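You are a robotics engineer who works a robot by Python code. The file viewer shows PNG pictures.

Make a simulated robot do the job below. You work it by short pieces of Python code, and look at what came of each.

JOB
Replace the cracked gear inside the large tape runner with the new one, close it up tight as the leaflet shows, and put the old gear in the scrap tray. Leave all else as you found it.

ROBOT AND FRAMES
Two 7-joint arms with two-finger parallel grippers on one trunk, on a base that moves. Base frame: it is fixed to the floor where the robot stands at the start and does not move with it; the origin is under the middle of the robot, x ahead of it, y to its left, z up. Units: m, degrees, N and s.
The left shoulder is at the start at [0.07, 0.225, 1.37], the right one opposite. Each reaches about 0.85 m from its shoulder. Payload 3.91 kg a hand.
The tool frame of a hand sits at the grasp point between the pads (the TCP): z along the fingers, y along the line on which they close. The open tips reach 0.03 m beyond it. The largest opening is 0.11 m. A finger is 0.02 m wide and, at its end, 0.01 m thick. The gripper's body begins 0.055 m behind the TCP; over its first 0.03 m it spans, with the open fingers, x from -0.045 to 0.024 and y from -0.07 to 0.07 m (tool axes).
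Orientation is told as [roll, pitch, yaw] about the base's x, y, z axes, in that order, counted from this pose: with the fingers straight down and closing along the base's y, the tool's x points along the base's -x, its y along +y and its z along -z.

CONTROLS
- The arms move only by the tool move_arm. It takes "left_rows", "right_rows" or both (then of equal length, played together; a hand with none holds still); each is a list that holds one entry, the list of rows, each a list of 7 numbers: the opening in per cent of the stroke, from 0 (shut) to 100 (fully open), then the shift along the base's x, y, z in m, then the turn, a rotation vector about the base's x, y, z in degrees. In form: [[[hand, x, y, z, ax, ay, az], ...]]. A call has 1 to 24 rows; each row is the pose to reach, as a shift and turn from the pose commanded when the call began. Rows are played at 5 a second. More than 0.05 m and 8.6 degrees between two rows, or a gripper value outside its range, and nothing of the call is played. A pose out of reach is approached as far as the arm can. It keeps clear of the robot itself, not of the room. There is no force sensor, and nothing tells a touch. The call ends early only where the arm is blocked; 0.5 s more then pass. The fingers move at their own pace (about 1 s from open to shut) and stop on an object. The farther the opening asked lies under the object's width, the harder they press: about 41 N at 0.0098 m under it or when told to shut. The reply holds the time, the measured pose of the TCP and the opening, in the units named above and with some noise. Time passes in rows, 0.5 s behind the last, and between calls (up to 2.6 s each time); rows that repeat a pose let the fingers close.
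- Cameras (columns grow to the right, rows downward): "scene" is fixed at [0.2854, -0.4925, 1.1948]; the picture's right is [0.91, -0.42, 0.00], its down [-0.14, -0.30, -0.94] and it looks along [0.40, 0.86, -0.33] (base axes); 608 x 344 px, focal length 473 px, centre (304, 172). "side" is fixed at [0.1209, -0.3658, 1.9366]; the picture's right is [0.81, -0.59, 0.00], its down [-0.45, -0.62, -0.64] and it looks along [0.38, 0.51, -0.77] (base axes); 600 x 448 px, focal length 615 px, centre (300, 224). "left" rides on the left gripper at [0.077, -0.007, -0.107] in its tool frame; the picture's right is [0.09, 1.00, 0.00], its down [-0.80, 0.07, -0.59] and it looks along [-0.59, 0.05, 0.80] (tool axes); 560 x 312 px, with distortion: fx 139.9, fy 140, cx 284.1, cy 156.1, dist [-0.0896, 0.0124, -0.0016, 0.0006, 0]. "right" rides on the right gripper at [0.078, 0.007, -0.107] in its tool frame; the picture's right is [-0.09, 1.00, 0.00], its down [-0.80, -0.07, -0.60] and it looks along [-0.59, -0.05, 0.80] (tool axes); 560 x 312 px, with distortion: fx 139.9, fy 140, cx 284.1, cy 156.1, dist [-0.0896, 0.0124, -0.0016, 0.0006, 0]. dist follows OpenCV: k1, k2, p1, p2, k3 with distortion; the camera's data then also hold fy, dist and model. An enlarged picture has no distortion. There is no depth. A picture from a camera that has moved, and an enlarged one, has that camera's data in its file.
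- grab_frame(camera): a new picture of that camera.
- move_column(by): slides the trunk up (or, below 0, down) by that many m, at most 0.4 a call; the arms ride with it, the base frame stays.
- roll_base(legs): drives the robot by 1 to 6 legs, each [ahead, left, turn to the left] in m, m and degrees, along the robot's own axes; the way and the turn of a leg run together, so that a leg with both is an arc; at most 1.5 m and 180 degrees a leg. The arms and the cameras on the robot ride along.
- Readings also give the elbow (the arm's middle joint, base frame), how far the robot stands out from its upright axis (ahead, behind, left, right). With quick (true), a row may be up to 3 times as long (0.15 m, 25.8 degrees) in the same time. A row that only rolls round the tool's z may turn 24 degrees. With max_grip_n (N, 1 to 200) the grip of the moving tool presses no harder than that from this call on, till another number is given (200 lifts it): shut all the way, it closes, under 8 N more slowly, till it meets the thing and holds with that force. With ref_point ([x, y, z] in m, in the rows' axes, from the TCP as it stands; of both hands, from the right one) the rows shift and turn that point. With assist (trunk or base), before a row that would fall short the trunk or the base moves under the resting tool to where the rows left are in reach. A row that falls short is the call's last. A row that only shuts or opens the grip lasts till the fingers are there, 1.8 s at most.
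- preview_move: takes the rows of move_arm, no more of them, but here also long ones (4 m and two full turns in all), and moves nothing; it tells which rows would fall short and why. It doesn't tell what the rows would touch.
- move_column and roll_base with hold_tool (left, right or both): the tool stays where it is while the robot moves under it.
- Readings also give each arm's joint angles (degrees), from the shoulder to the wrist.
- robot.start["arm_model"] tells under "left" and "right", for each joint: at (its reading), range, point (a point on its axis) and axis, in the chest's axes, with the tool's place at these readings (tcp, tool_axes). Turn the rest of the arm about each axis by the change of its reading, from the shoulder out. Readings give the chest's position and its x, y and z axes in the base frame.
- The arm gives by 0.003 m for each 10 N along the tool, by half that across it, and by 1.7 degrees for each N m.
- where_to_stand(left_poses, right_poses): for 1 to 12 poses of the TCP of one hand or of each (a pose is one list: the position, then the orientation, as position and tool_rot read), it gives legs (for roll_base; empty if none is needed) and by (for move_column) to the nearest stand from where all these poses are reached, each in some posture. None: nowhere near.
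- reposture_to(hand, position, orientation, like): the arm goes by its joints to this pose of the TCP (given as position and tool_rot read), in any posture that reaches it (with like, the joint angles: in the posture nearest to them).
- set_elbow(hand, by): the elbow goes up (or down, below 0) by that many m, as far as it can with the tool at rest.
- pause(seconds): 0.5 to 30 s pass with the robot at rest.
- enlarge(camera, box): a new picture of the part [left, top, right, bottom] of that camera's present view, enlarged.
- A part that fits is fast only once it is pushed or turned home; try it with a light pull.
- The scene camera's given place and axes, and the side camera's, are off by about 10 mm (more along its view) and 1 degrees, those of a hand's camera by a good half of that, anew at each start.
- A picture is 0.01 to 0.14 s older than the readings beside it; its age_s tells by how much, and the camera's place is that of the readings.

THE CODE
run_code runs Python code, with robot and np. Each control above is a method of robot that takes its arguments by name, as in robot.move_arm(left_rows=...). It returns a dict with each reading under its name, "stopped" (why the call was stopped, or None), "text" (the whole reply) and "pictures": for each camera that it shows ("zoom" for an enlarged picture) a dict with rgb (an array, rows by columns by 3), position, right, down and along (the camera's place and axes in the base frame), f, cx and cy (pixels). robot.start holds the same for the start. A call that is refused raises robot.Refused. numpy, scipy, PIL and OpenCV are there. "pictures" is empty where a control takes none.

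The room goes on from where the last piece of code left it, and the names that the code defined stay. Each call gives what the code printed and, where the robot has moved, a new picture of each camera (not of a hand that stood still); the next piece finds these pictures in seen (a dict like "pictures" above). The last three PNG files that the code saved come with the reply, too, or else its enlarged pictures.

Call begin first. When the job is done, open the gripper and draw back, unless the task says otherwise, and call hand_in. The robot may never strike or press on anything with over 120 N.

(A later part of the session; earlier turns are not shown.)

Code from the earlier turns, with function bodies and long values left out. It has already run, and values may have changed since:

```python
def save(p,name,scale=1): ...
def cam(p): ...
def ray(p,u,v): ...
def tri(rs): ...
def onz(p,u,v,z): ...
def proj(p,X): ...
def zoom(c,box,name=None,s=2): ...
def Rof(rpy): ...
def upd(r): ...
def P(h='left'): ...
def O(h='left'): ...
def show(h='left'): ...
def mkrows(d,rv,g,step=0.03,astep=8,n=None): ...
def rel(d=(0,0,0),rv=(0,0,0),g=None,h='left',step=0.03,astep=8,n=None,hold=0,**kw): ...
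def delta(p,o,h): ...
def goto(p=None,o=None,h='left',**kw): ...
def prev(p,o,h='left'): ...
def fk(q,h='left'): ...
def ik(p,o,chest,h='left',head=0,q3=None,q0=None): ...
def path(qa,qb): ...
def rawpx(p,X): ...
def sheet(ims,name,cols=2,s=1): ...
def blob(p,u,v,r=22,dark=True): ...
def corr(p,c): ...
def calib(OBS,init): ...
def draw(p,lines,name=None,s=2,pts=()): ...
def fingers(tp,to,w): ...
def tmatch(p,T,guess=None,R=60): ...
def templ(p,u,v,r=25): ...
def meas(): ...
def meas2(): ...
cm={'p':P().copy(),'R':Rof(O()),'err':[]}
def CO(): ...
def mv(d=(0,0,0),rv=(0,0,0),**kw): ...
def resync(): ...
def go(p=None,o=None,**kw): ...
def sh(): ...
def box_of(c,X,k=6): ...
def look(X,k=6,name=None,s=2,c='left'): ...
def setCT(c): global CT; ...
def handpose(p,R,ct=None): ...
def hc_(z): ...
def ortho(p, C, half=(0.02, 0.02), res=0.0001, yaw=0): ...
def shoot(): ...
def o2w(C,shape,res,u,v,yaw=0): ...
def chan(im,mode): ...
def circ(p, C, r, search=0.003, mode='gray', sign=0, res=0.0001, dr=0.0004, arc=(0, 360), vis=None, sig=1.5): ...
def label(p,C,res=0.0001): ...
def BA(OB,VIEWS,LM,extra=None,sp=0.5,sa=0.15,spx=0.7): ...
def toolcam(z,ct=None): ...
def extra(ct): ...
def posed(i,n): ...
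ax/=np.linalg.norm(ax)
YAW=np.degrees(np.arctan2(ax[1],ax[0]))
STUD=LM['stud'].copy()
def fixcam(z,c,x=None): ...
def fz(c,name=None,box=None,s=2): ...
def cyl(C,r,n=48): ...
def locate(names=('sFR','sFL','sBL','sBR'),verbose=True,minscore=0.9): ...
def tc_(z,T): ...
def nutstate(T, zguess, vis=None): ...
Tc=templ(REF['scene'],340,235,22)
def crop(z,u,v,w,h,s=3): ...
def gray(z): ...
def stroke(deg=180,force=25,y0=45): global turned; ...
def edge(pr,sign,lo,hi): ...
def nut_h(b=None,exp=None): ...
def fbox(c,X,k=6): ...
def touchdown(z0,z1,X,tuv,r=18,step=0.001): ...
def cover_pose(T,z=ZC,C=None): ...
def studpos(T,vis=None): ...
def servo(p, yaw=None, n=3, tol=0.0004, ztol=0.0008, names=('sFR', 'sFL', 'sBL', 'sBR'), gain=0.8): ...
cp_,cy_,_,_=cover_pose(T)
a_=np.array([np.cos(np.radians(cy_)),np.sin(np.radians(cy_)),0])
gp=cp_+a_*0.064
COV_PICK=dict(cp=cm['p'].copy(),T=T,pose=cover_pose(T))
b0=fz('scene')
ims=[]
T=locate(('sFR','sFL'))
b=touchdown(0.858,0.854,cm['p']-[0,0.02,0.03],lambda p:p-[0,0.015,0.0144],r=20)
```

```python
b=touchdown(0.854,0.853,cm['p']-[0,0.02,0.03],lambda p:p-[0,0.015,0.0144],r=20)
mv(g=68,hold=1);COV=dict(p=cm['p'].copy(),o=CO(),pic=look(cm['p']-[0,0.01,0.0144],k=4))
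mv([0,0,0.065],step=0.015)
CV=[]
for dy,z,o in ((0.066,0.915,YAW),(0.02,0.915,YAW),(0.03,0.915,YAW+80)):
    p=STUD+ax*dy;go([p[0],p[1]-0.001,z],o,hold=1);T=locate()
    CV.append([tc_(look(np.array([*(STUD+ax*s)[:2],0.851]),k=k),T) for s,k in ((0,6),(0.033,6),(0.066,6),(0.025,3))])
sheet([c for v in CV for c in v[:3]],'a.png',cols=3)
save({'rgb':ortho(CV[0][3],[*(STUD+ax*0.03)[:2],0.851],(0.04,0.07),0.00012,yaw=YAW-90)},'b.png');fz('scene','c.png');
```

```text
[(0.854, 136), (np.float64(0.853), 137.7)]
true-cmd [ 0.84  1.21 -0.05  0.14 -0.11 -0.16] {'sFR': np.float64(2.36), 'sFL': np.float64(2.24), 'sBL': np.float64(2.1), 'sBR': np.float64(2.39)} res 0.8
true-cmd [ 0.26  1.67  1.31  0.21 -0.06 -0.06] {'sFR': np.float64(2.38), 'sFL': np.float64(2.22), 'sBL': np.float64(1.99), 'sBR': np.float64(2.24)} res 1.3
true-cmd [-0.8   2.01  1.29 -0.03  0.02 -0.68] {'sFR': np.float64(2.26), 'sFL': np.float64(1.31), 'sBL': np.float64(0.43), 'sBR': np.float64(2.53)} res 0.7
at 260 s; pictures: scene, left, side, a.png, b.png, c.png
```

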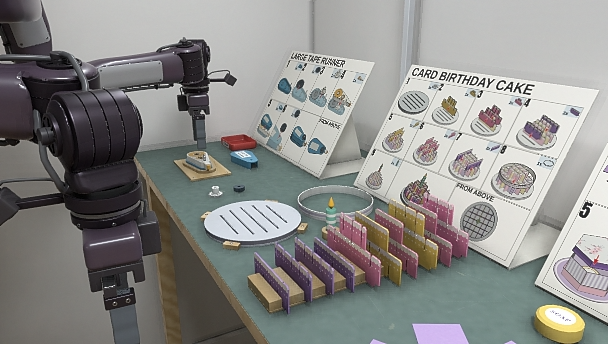

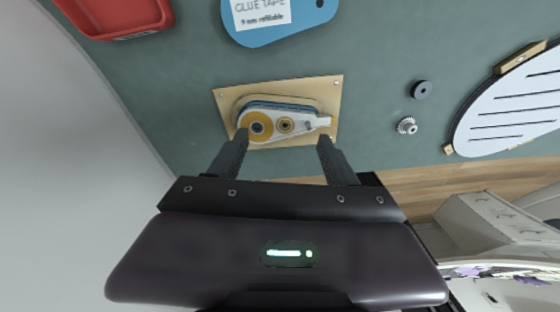

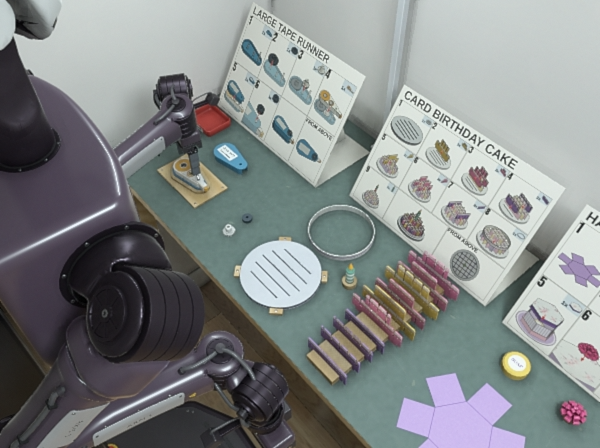

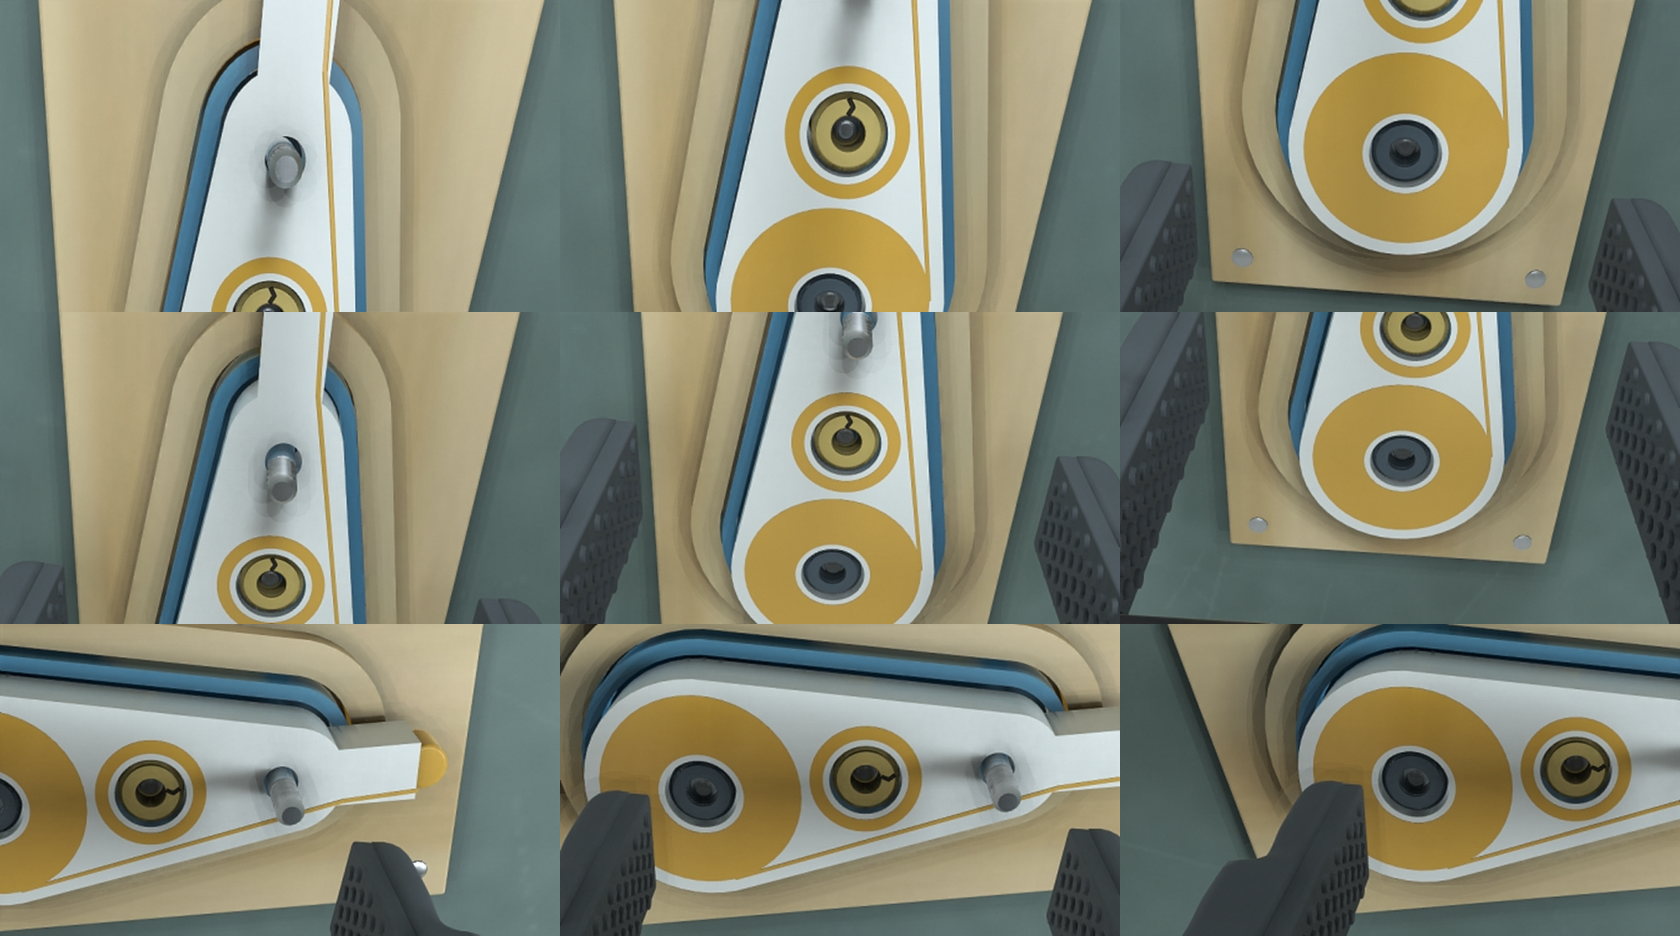

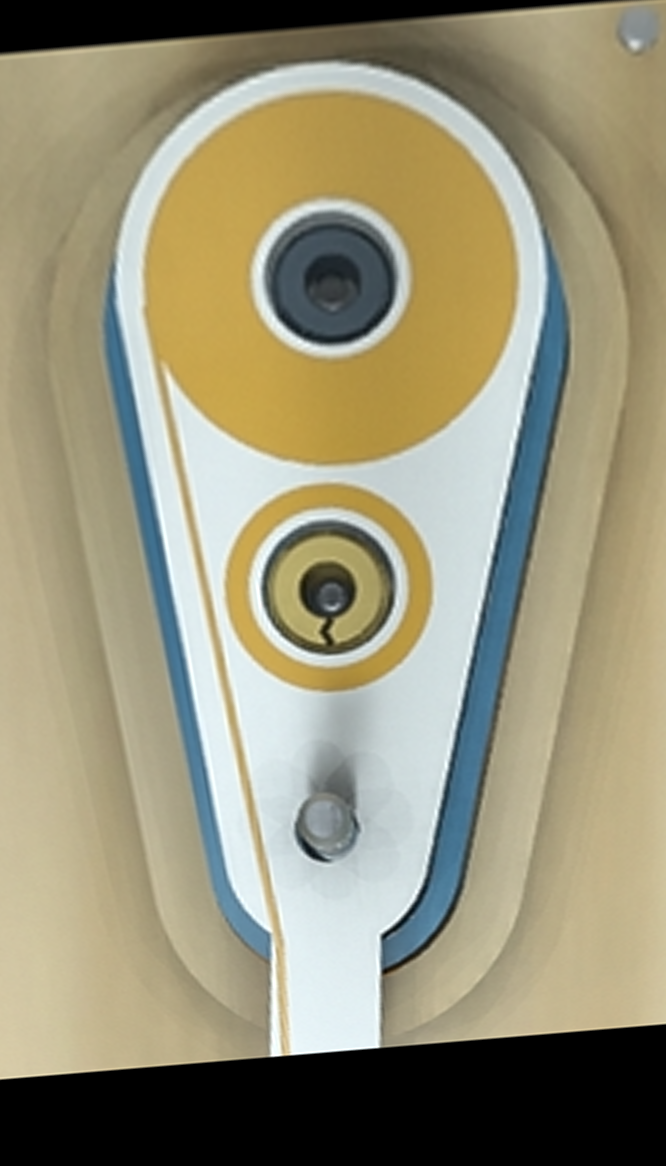

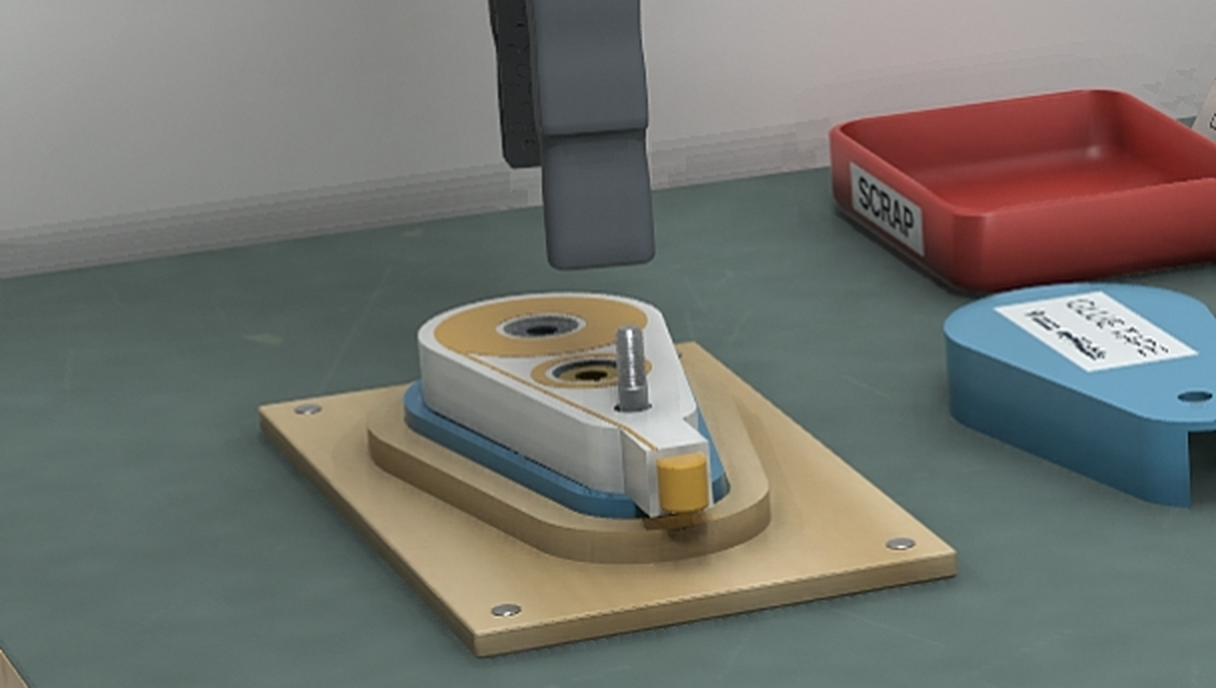

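```python
def unit(y): return np.array([np.cos(np.radians(y)),np.sin(np.radians(y)),0])
def multi(views,C,r,**kw):
    rs=[];rr=[]
    for p in views:
        x,r_,s=circ(p,C,r,**kw);o=p['position'];rs.append((o,(x-o)/np.linalg.norm(x-o)));rr.append(r_)
    x,e=tri(rs);return x,np.round(np.array(e)*1000,2),np.round(np.array(rr)*1000,2)
S1=np.array([*(STUD+ax*0.0295)[:2],0.851]);S2=np.array([*(STUD+ax*0.0665)[:2],0.851])
x1,e,r=multi([v[1] for v in CV],S1,0.0124,mode='rb',sign=-1);print(x1,e,r)
x2,e,r=multi([v[2] for v in CV],S2,0.0095,mode='rb',sign=1);print(x2,e,r)
xs,e,r=multi([v[0] for v in CV],STUD,0.00198,search=0.002,sign=0,dr=0.0002,res=0.00007);print(xs,e,r)
print(np.linalg.norm((x2-x1)[:2]),np.degrees(np.arctan2(*(x2-x1)[1::-1])),np.linalg.norm((xs-x1)[:2]))
ZK=(x1[2]+x2[2])/2
def cass_pose(T,C1,C2,z):
    a=circ(tc_(look(C1),T),[C1[0],C1[1],z],0.0124,mode='rb',sign=-1);b=circ(tc_(look(C2),T),[C2[0],C2[1],z],0.0224,mode='rb',sign=-1)
    d=b[0]-a[0];return a[0],b[0],np.degrees(np.arctan2(d[1],d[0])),round(np.linalg.norm(d),5),round(a[1],5),round(b[1],5)
ky=np.degrees(np.arctan2(*(x2-x1)[1::-1]));gp=x2-unit(ky)*0.002
go([gp[0]-0.0006,gp[1]-0.0018,0.905],ky,g=62);go([gp[0]-0.0006,gp[1]-0.0018,0.8705],ky,step=0.008,hold=1);T=servo([gp[0],gp[1],0.8700])
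print(cass_pose(T,x1,x2,ZK));fz('scene','a.png');look(x2,k=4,name='b.png');
```

```text
[0.5367642  0.65898152 0.85181951] [0.04 0.09 0.1 ] [12.43 12.43 12.45]
[0.53454921 0.69601347 0.85147081] [0.02 0.12 0.13] [9.6  9.59 9.6 ]
[0.53881204 0.63022913 0.86878304] [0.07 0.2  0.2 ] [1.98 1.94 2.05]
0.03709813310654694 93.4229519366987 0.028825226673399235
servo err [ 0.42 -0.26  0.18] true-cmd [0.04 2.45 0.93] it 3
(array([0.53666378, 0.65897527, 0.85164516]), array([0.5344857 , 0.69583979, 0.85164516]), np.float64(93.3813026607012), np.float64(0.03693), np.float64(0.0124), np.float64(0.02237))
at 265 s; pictures: scene, left, side, a.png, b.png
```

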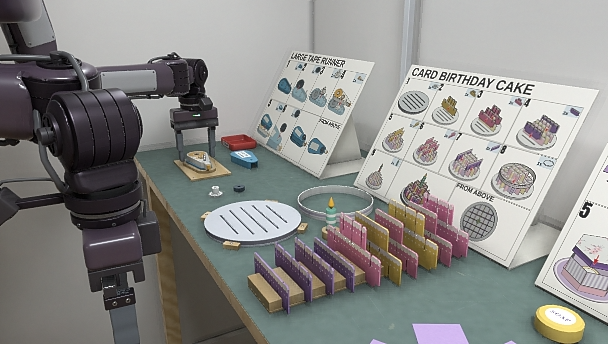

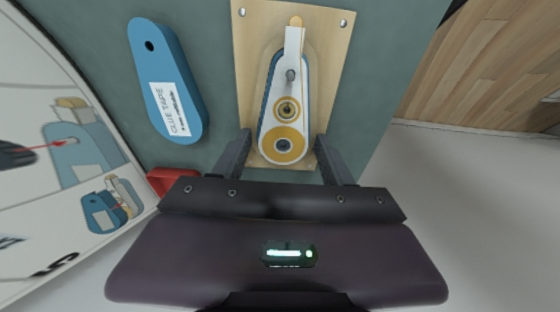

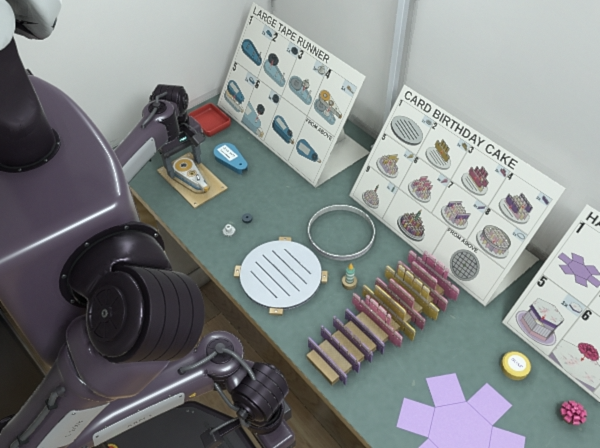

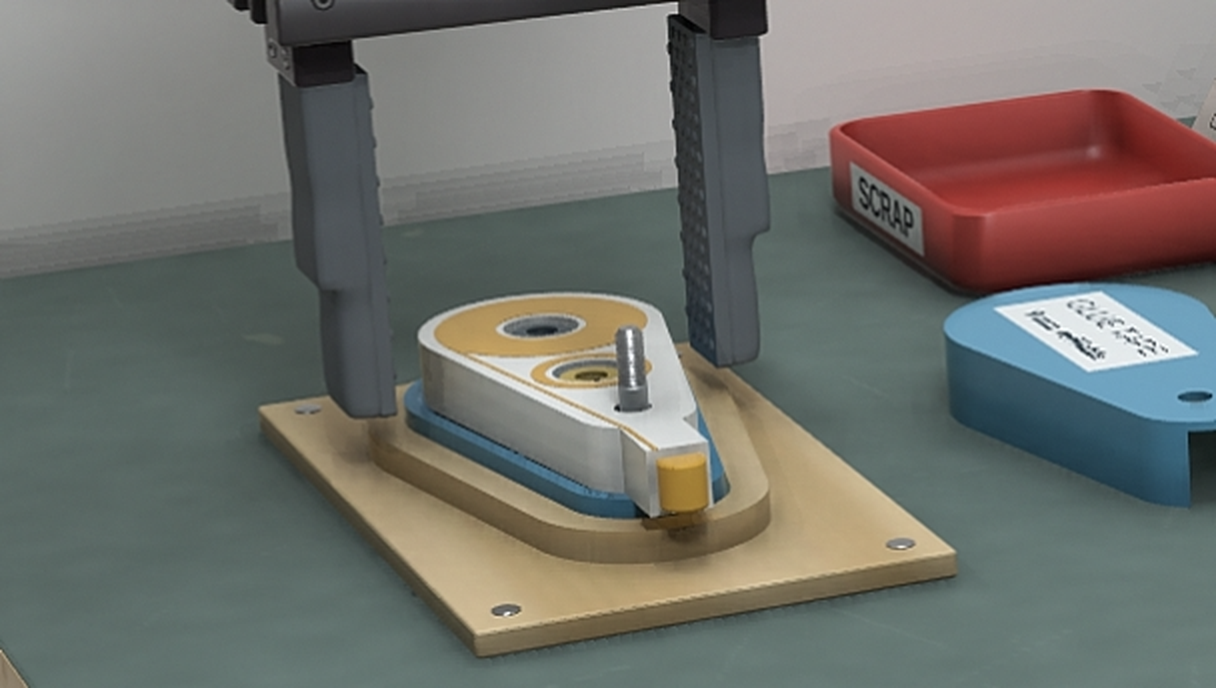

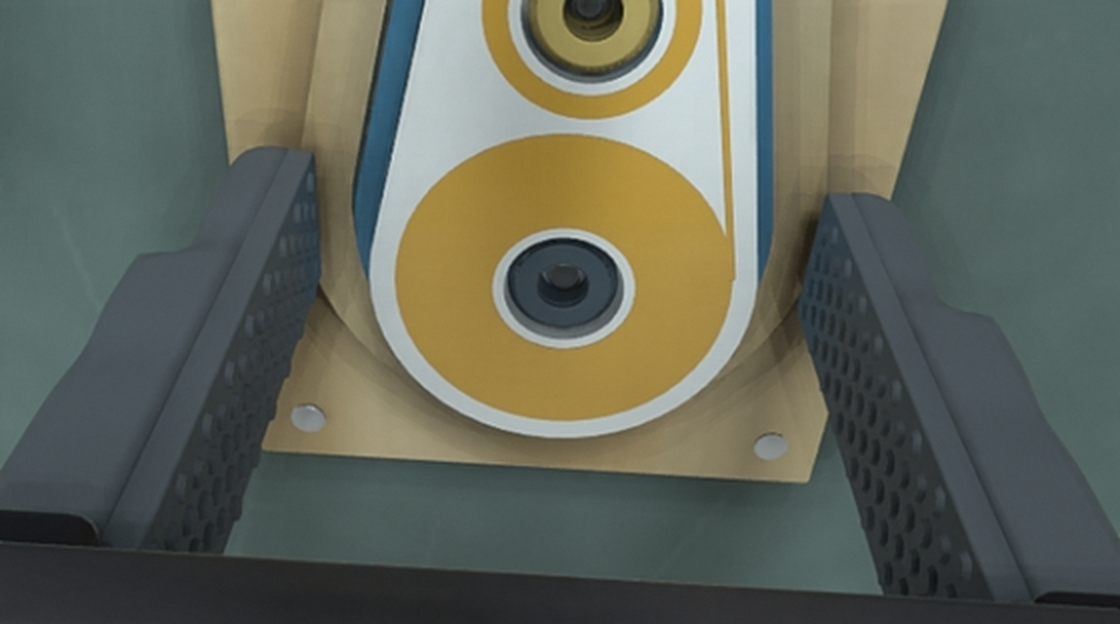

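```python
mv(g=0,max_grip_n=18,hold=3);sh();T=locate()
CAS_PICK=dict(cp=cm['p'].copy(),T=T,pose=cass_pose(T,x1,x2,ZK));print(CAS_PICK['pose'])
ims=[fz('scene')];hs=[look(x1,k=4)]
for i in range(3):
    mv([0,0,0.003],n=3);ims.append(fz('scene'));hs.append(look(x1,k=4))
T=locate();sheet(ims,'a.png');sheet(hs,'b.png')
```

```text
t=267.4 cmd=[534.2 691.8 868.9] [ 0.   0.  93.4] read-cmd=[-0.   0.6 -1.1  0.1  0.1  0.1] w=0.0504 q=[5.7, 3.8, 31.4, 84.0, 14.5, -90.7, 47.6] chz=1.3691
true-cmd [ 0.03  2.02  1.11  0.32 -0.34  0.03] {'sFR': np.float64(2.5), 'sFL': np.float64(2.36), 'sBL': np.float64(1.21), 'sBR': np.float64(1.07)} res 45.9
(array([0.53667276, 0.65860825, 0.85164516]), array([0.5343136 , 0.69556415, 0.85164516]), np.float64(93.65264028386439), np.float64(0.03703), np.float64(0.01241), np.float64(0.02243))
true-cmd [ 1.3   1.97  0.35 -0.03  0.17 -0.06] {'sFR': np.float64(2.48), 'sFL': np.float64(2.31), 'sBL': np.float64(1.31), 'sBR': np.float64(0.97)} res 30.7
at 270 s; pictures: scene, left, side, a.png, b.png
```

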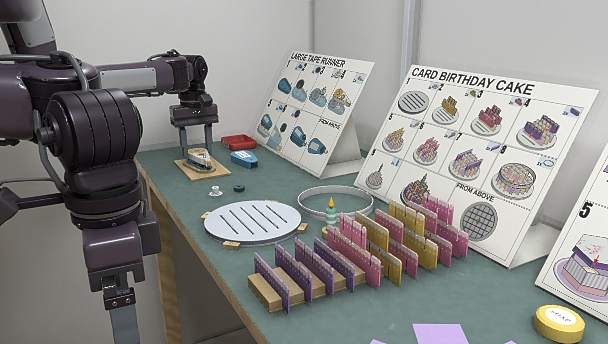

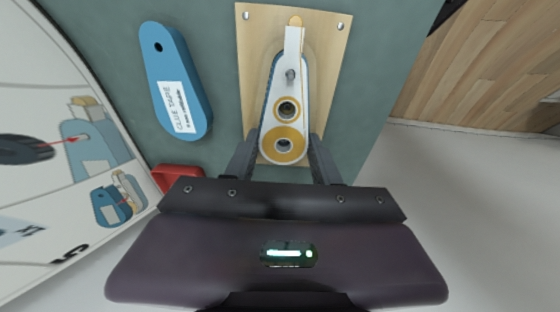

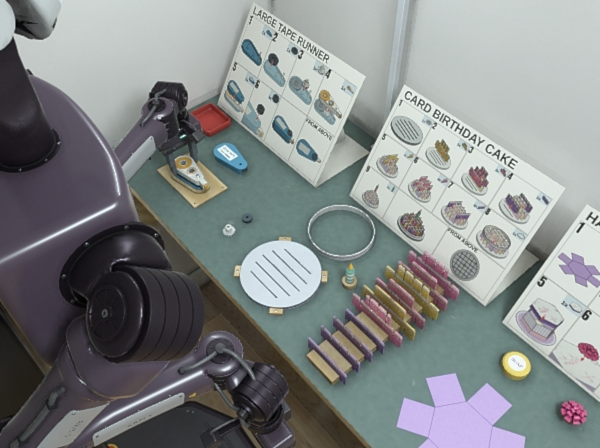

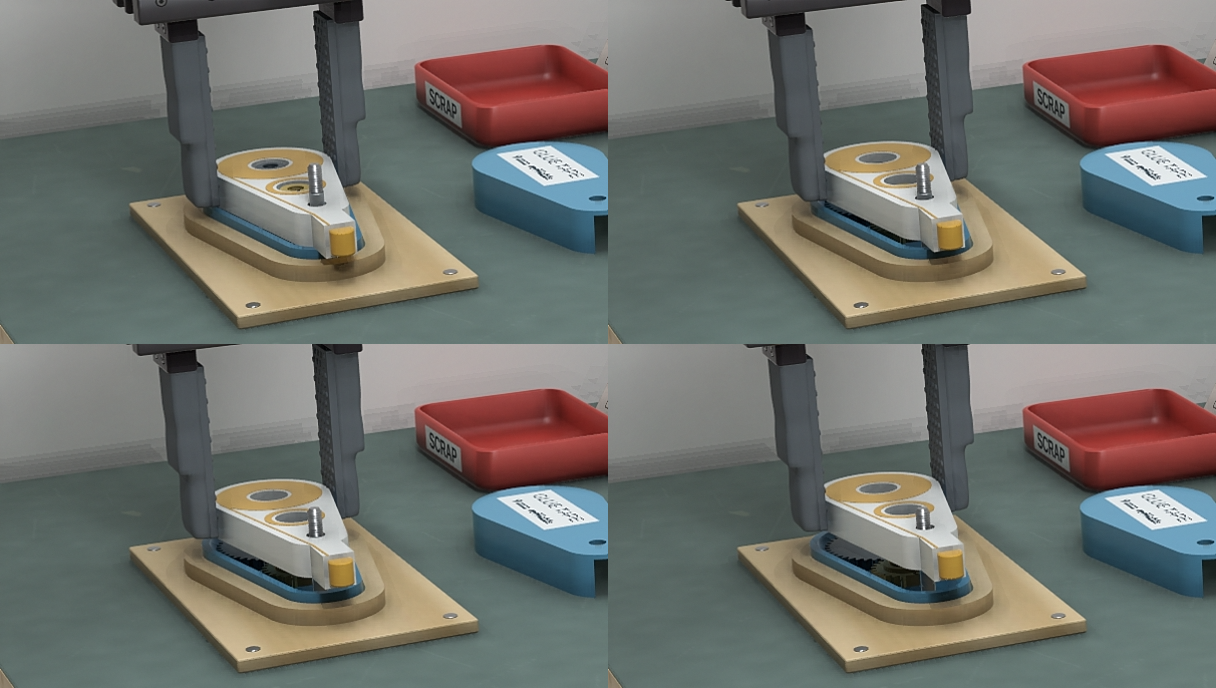

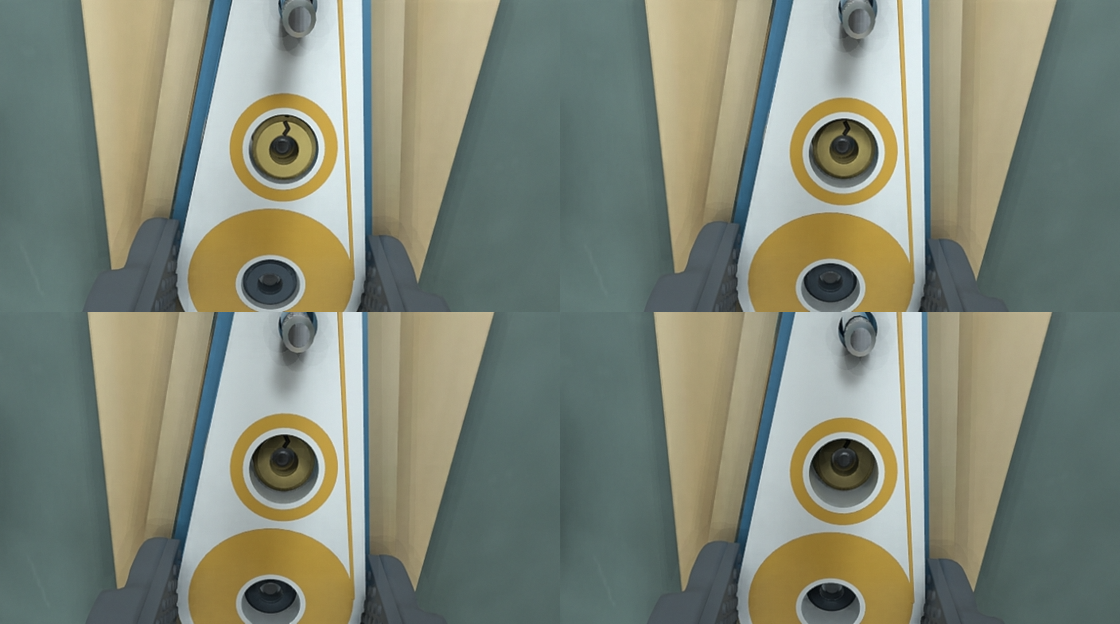

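```python
locate.__defaults__=(('sFR','sFL','sBL','sBR'),True,1.7)
mv([-0.0006,0,0.006],n=4);mv([0,0,0.01],n=5);b1=fz('scene');mv([0,0,0.012],n=5);b2=fz('scene');mv([0,0,0.02],n=3);sh()
go([0.655,0.54,0.925],step=0.02);go([0.655,0.54,0.862],step=0.012,hold=1);sh()
b=touchdown(0.857,0.852,cm['p']-[0,0.03,0.03],lambda p:p-[0,0.0,0.0184],r=20);sheet([b1,b2,b,fz('scene')],'a.png');sh()
```

```text
t=274.8 cmd=[533.6 691.8 925.9] [ 0.   0.  93.4] read-cmd=[-1.  -0.6 -0.1  0.1  0.   0.1] w=0.0504 q=[4.5, 5.8, 29.5, 93.0, 15.5, -100.0, 48.6] chz=1.3691
t=279.0 cmd=[655. 540. 862.] [ 0.   0.  93.4] read-cmd=[-0.5 -1.5  0.2  0.1  0.1  0.1] w=0.0504 q=[18.6, 1.4, 7.4, 68.5, 20.5, -86.8, 65.8] chz=1.3696
[(0.857, 134), (np.float64(0.856), 136.9), (np.float64(0.855), 139.4), (np.float64(0.854), 140.0), (np.float64(0.853), 143.2), (np.float64(0.852), 148.2)]
t=282.1 cmd=[655. 540. 852.] [ 0.   0.  93.4] read-cmd=[ 0.3 -2.3  0.6  0.2  0.   0.1] w=0.0504 q=[19.0, 1.0, 8.0, 66.3, 20.2, -84.8, 65.8] chz=1.3696
at 282 s; pictures: scene, left, side, a.png
```

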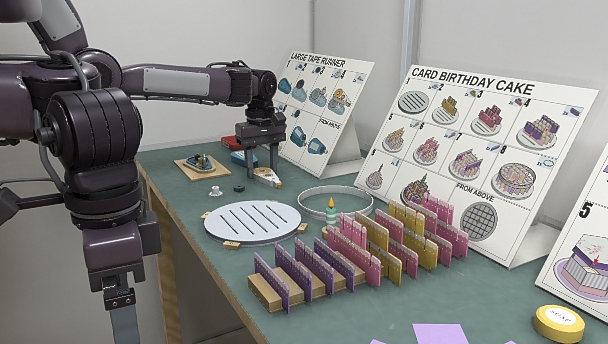

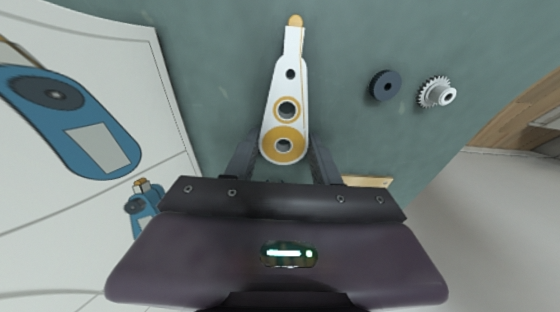

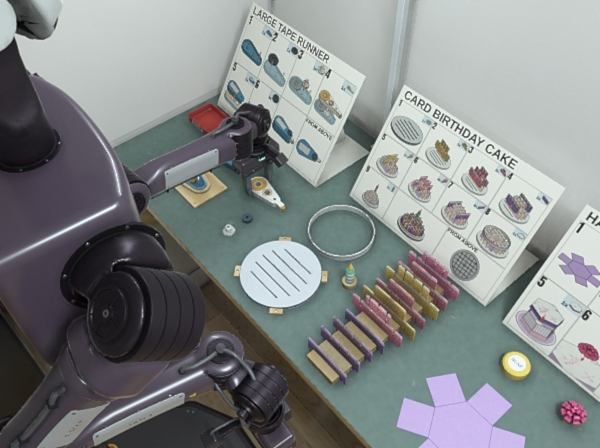

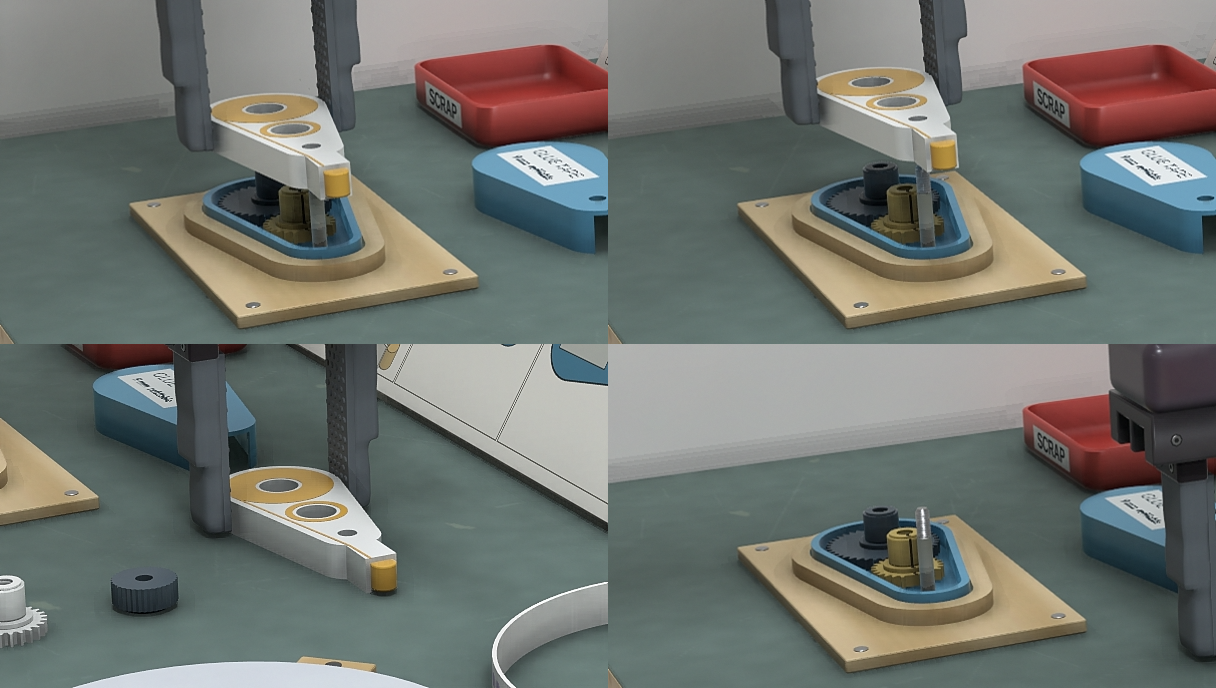

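```python
b=touchdown(0.852,0.851,cm['p']-[0,0.03,0.03],lambda p:p-[0,0.0,0.0184],r=20)
mv(g=62,hold=1);CAS=dict(p=cm['p'].copy(),o=CO(),pic=look(cm['p']-[0,0.01,0.0184],k=4))
mv([0,0,0.07],step=0.015)
GV2=[]
for dy,z,o in ((0.10,0.915,YAW),(0.03,0.915,YAW),(0.035,0.915,YAW+80)):
    p=STUD+ax*dy;go([p[0],p[1]-0.0015,z],o,hold=1);T=locate()
    GV2.append([tc_(look(np.array([*(STUD+ax*s)[:2],0.843]),k=k),T) for s,k in ((0,6),(0.033,6),(0.066,6),(0.035,3))])
sheet([c for v in GV2 for c in v[:3]],'a.png',cols=3)
save({'rgb':ortho(GV2[0][1],[*(STUD+ax*0.04)[:2],0.835],(0.03,0.025),0.00006,yaw=YAW-90)},'b.png');fz('scene','c.png');
```

```text
[(0.852, 124), (np.float64(0.851), 124.0)]
true-cmd [ 0.84  1.79 -0.93  0.    0.04 -0.14] {'sFR': np.float64(0.0), 'sFL': np.float64(0.49), 'sBL': np.float64(2.15), 'sBR': np.float64(2.48)} res 0.6
true-cmd [ 0.09  2.29 -0.78  0.16 -0.02 -0.23] {'sFR': np.float64(2.37), 'sFL': np.float64(2.22), 'sBL': np.float64(1.99), 'sBR': np.float64(2.25)} res 0.7
true-cmd [ 0.23 -0.28  0.79  0.08 -0.07  0.12] {'sFR': np.float64(2.25), 'sFL': np.float64(2.12), 'sBL': np.float64(0.4), 'sBR': np.float64(2.55)} res 1.2
at 291 s; pictures: scene, left, side, a.png, b.png, c.png
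```

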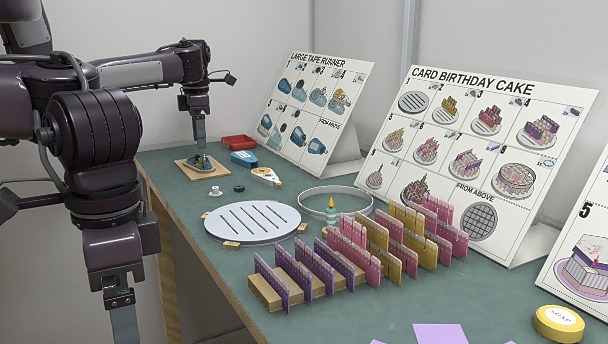

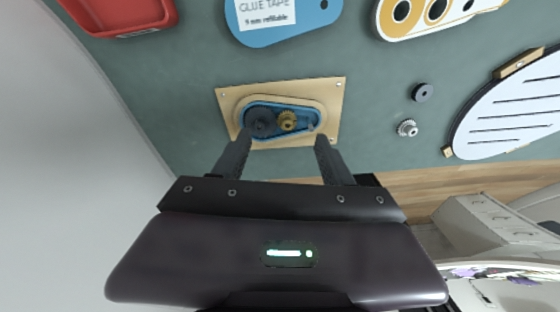

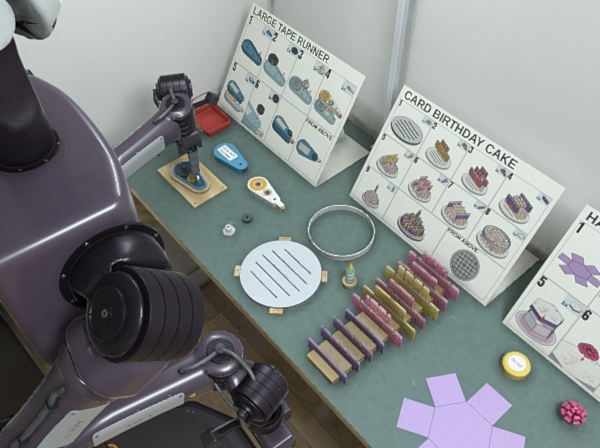

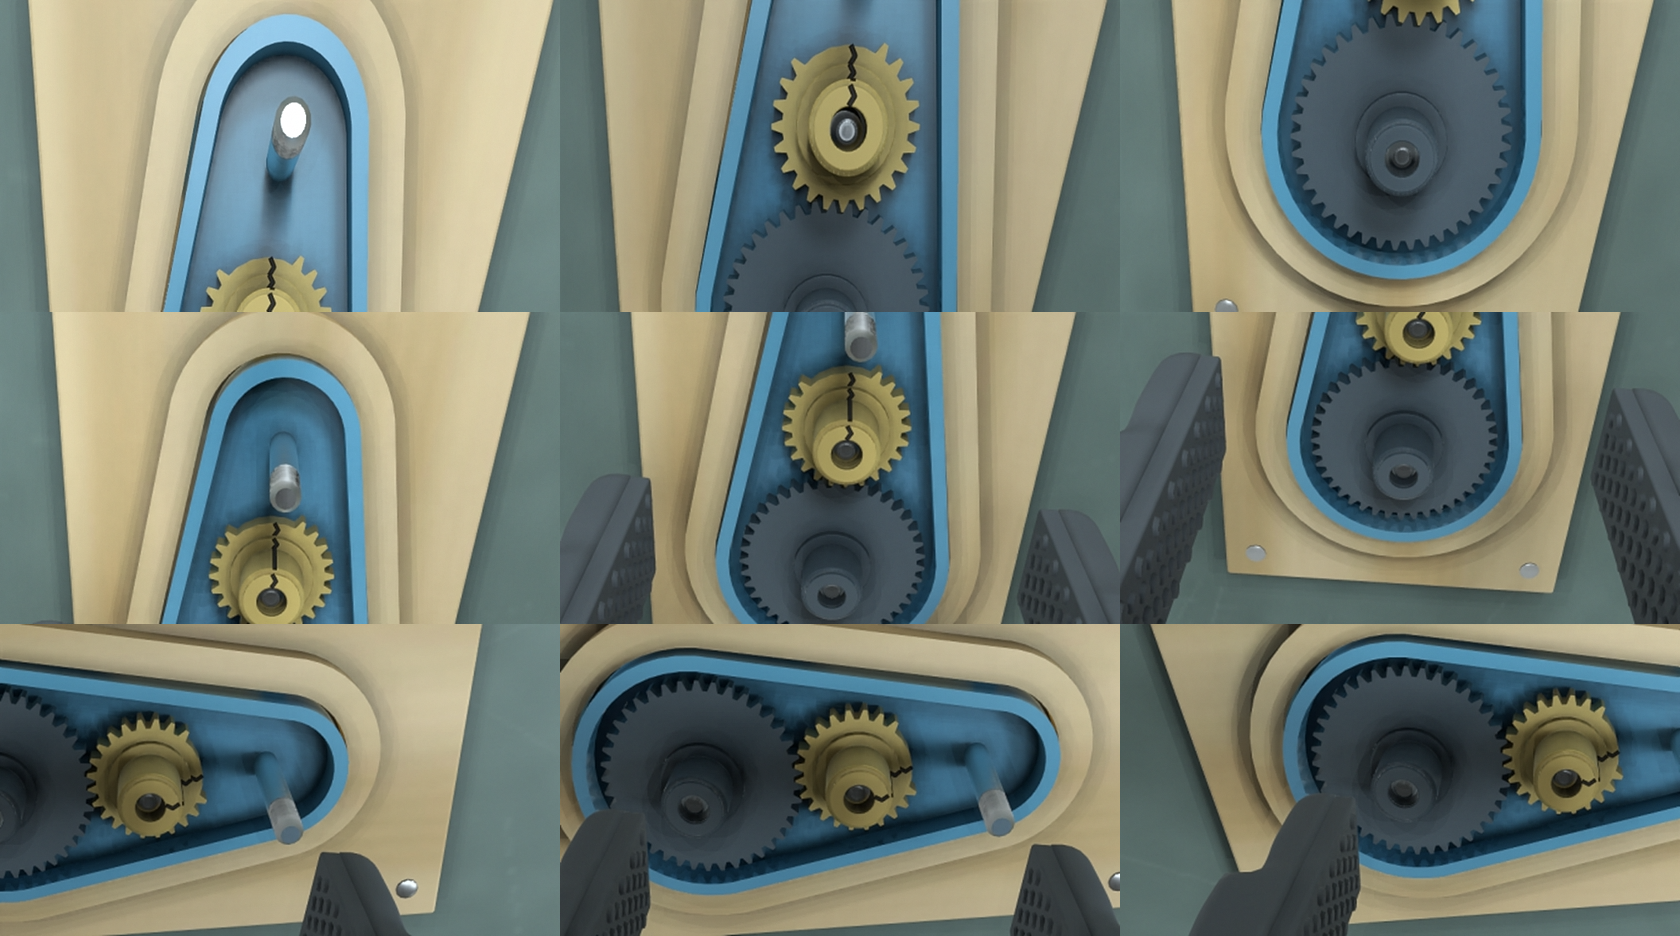

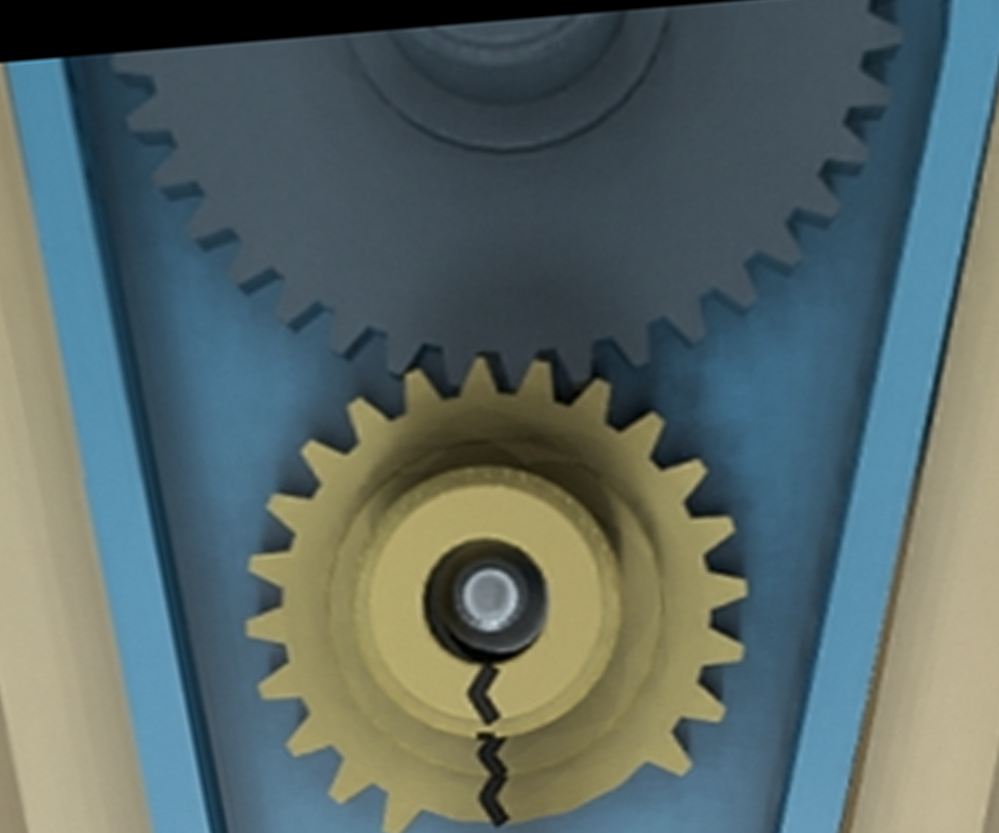

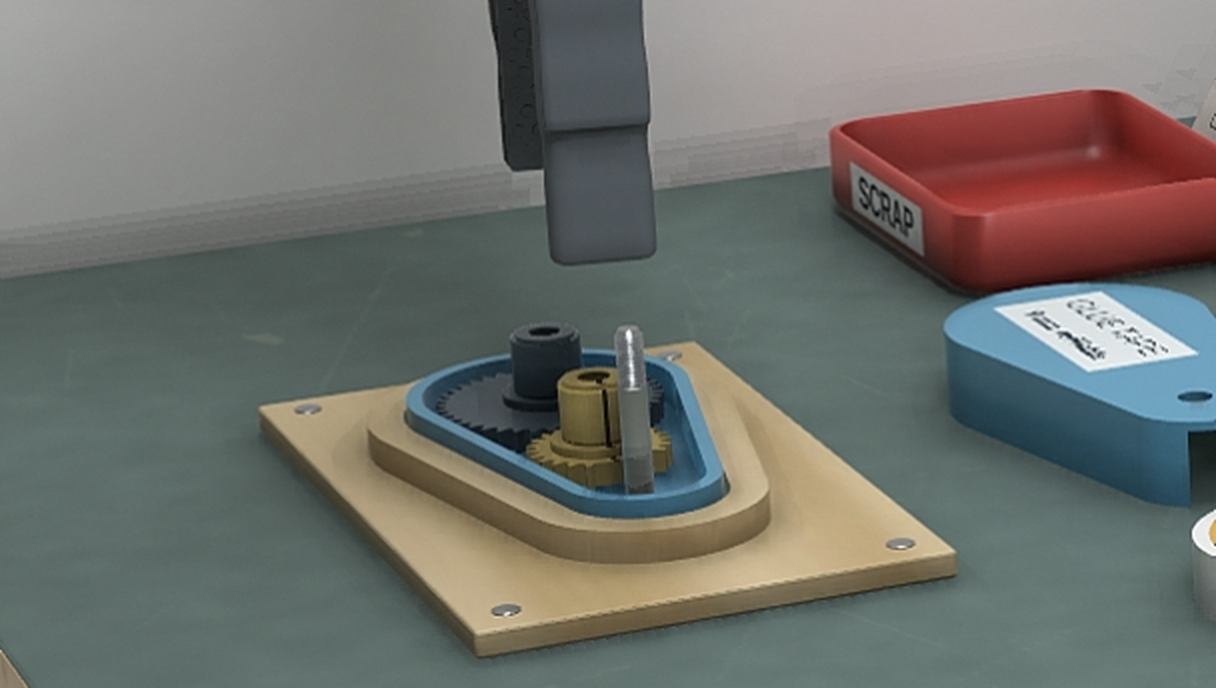

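```python
H1,e,r=multi([v[1] for v in GV2],[*x1[:2],0.8505],0.0034,sign=1,search=0.002,res=0.00007,dr=0.0002);print('old hub top',H1,e,r)
H2,e,r=multi([v[2] for v in GV2],[*x2[:2],0.8505],0.0034,sign=1,search=0.002,res=0.00007,dr=0.0002);print('big hub top',H2,e,r)
vis=[]
PN,e,r=multi([GV2[0][1],GV2[1][1],GV2[2][1]],[*x1[:2],0.847],0.0017,sign=-1,search=0.0012,res=0.00005,dr=0.0002,vis=vis);print('pin top',PN,e,r)
OLD_SCENE=fz('scene')
go([H1[0]-0.0003,H1[1]-0.0015,0.905],YAW,g=24,astep=12);go([H1[0]-0.0003,H1[1]-0.0015,0.8705],YAW,step=0.007,hold=1);T=servo([H1[0],H1[1],0.8705],n=4)
a=look(H1);b=fz('scene');sheet([a,b]+vis[:2],'a.png');sh()
```

```text
old hub top [0.53695401 0.65814485 0.85062196] [0.17 0.12 0.06] [3.46 3.47 3.47]
big hub top [0.53507129 0.6951391  0.85091932] [0.17 0.15 0.31] [3.6  3.45 3.2 ]
pin top [0.5369904  0.65844375 0.84713057] [0.14 0.11 0.08] [1.69 1.8  1.63]
servo err [-0.03  0.09  0.12] true-cmd [0.22 1.33 1.26] it 4
t=296.7 cmd=[536.8 656.7 869.1] [ 0.   0.  93.7] read-cmd=[-0.8 -0.7  0.2  0.   0.   0.2] w=0.0261 q=[3.2, 1.9, 27.1, 87.7, 14.6, -91.4, 52.4] chz=1.3703
at 297 s; pictures: scene, left, side, a.png
```

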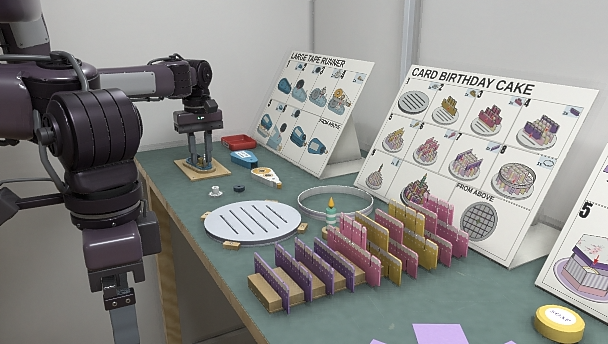

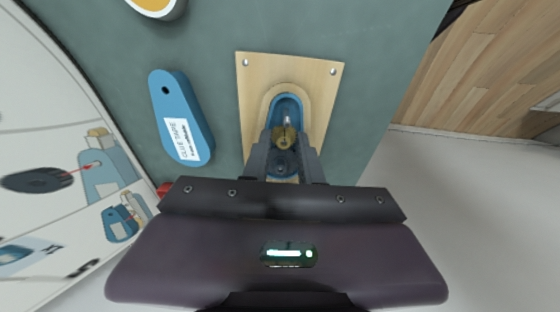

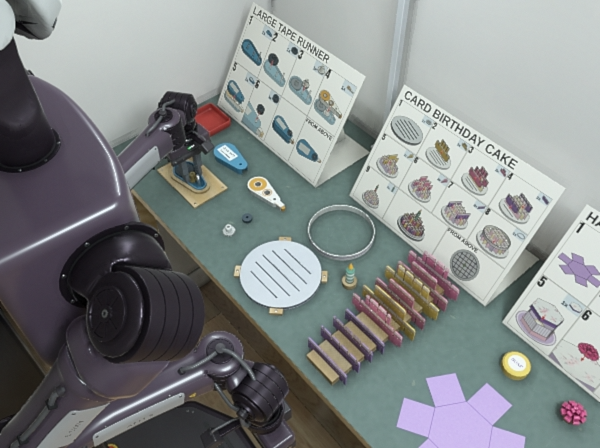

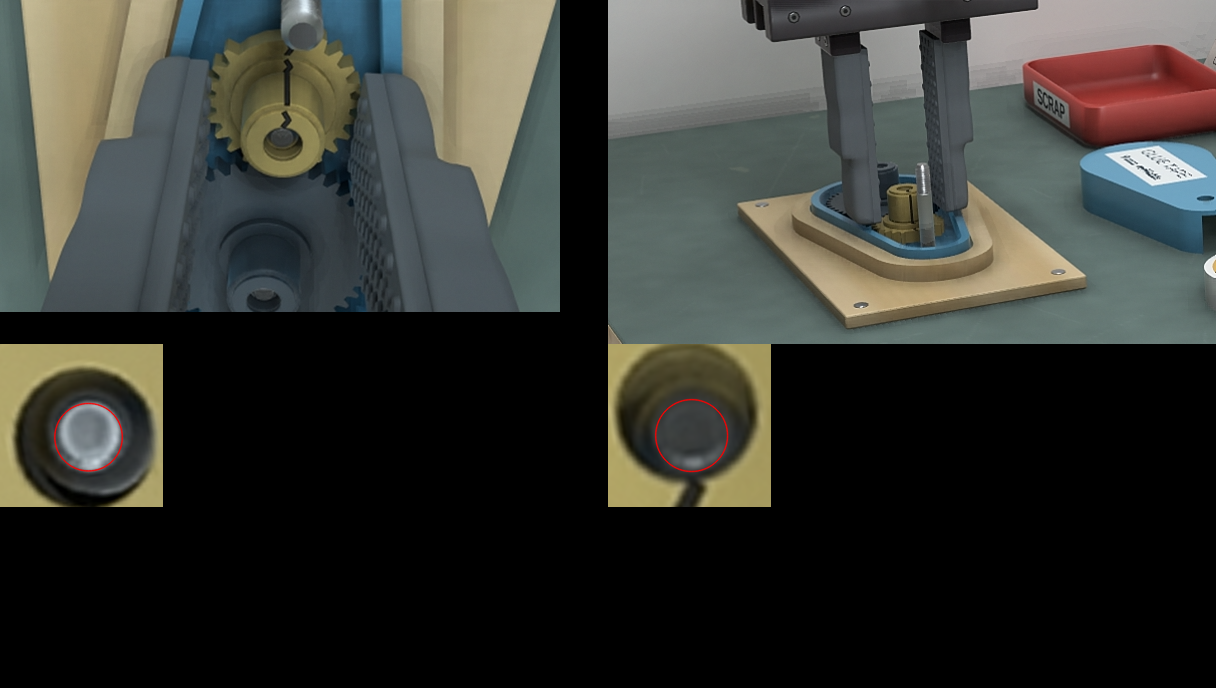

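```python
mv(g=0,max_grip_n=12,hold=3);sh();T=locate();OLD_PICK=dict(cp=cm['p'].copy(),T=T,pic=look(H1))
ims=[fz('scene')]
for dz in (0.004,0.007,0.009):
    mv([0,0,dz],n=4);ims.append(fz('scene'))
T=locate();sheet(ims,'a.png');look(cm['p']-[0,0,0.025],name='b.png');
```

```text
t=298.7 cmd=[536.8 656.7 869.1] [ 0.   0.  93.7] read-cmd=[-0.7 -1.1  0.6  0.3  0.   0.2] w=0.0143 q=[2.9, 2.0, 26.6, 87.9, 14.8, -91.3, 52.7] chz=1.3703
true-cmd [ 0.25  1.08  1.28 -0.   -0.01  0.17] {'sFR': np.float64(2.48), 'sFL': np.float64(2.32), 'sBL': np.float64(0.5), 'sBR': np.float64(1.22)} res 0.3
true-cmd [ 0.25  0.71 -0.09  0.   -0.01  0.18] {'sFR': np.float64(2.45), 'sFL': np.float64(2.26), 'sBL': np.float64(0.29), 'sBR': np.float64(0.81)} res 0.3
at 302 s; pictures: scene, left, side, a.png, b.png
```

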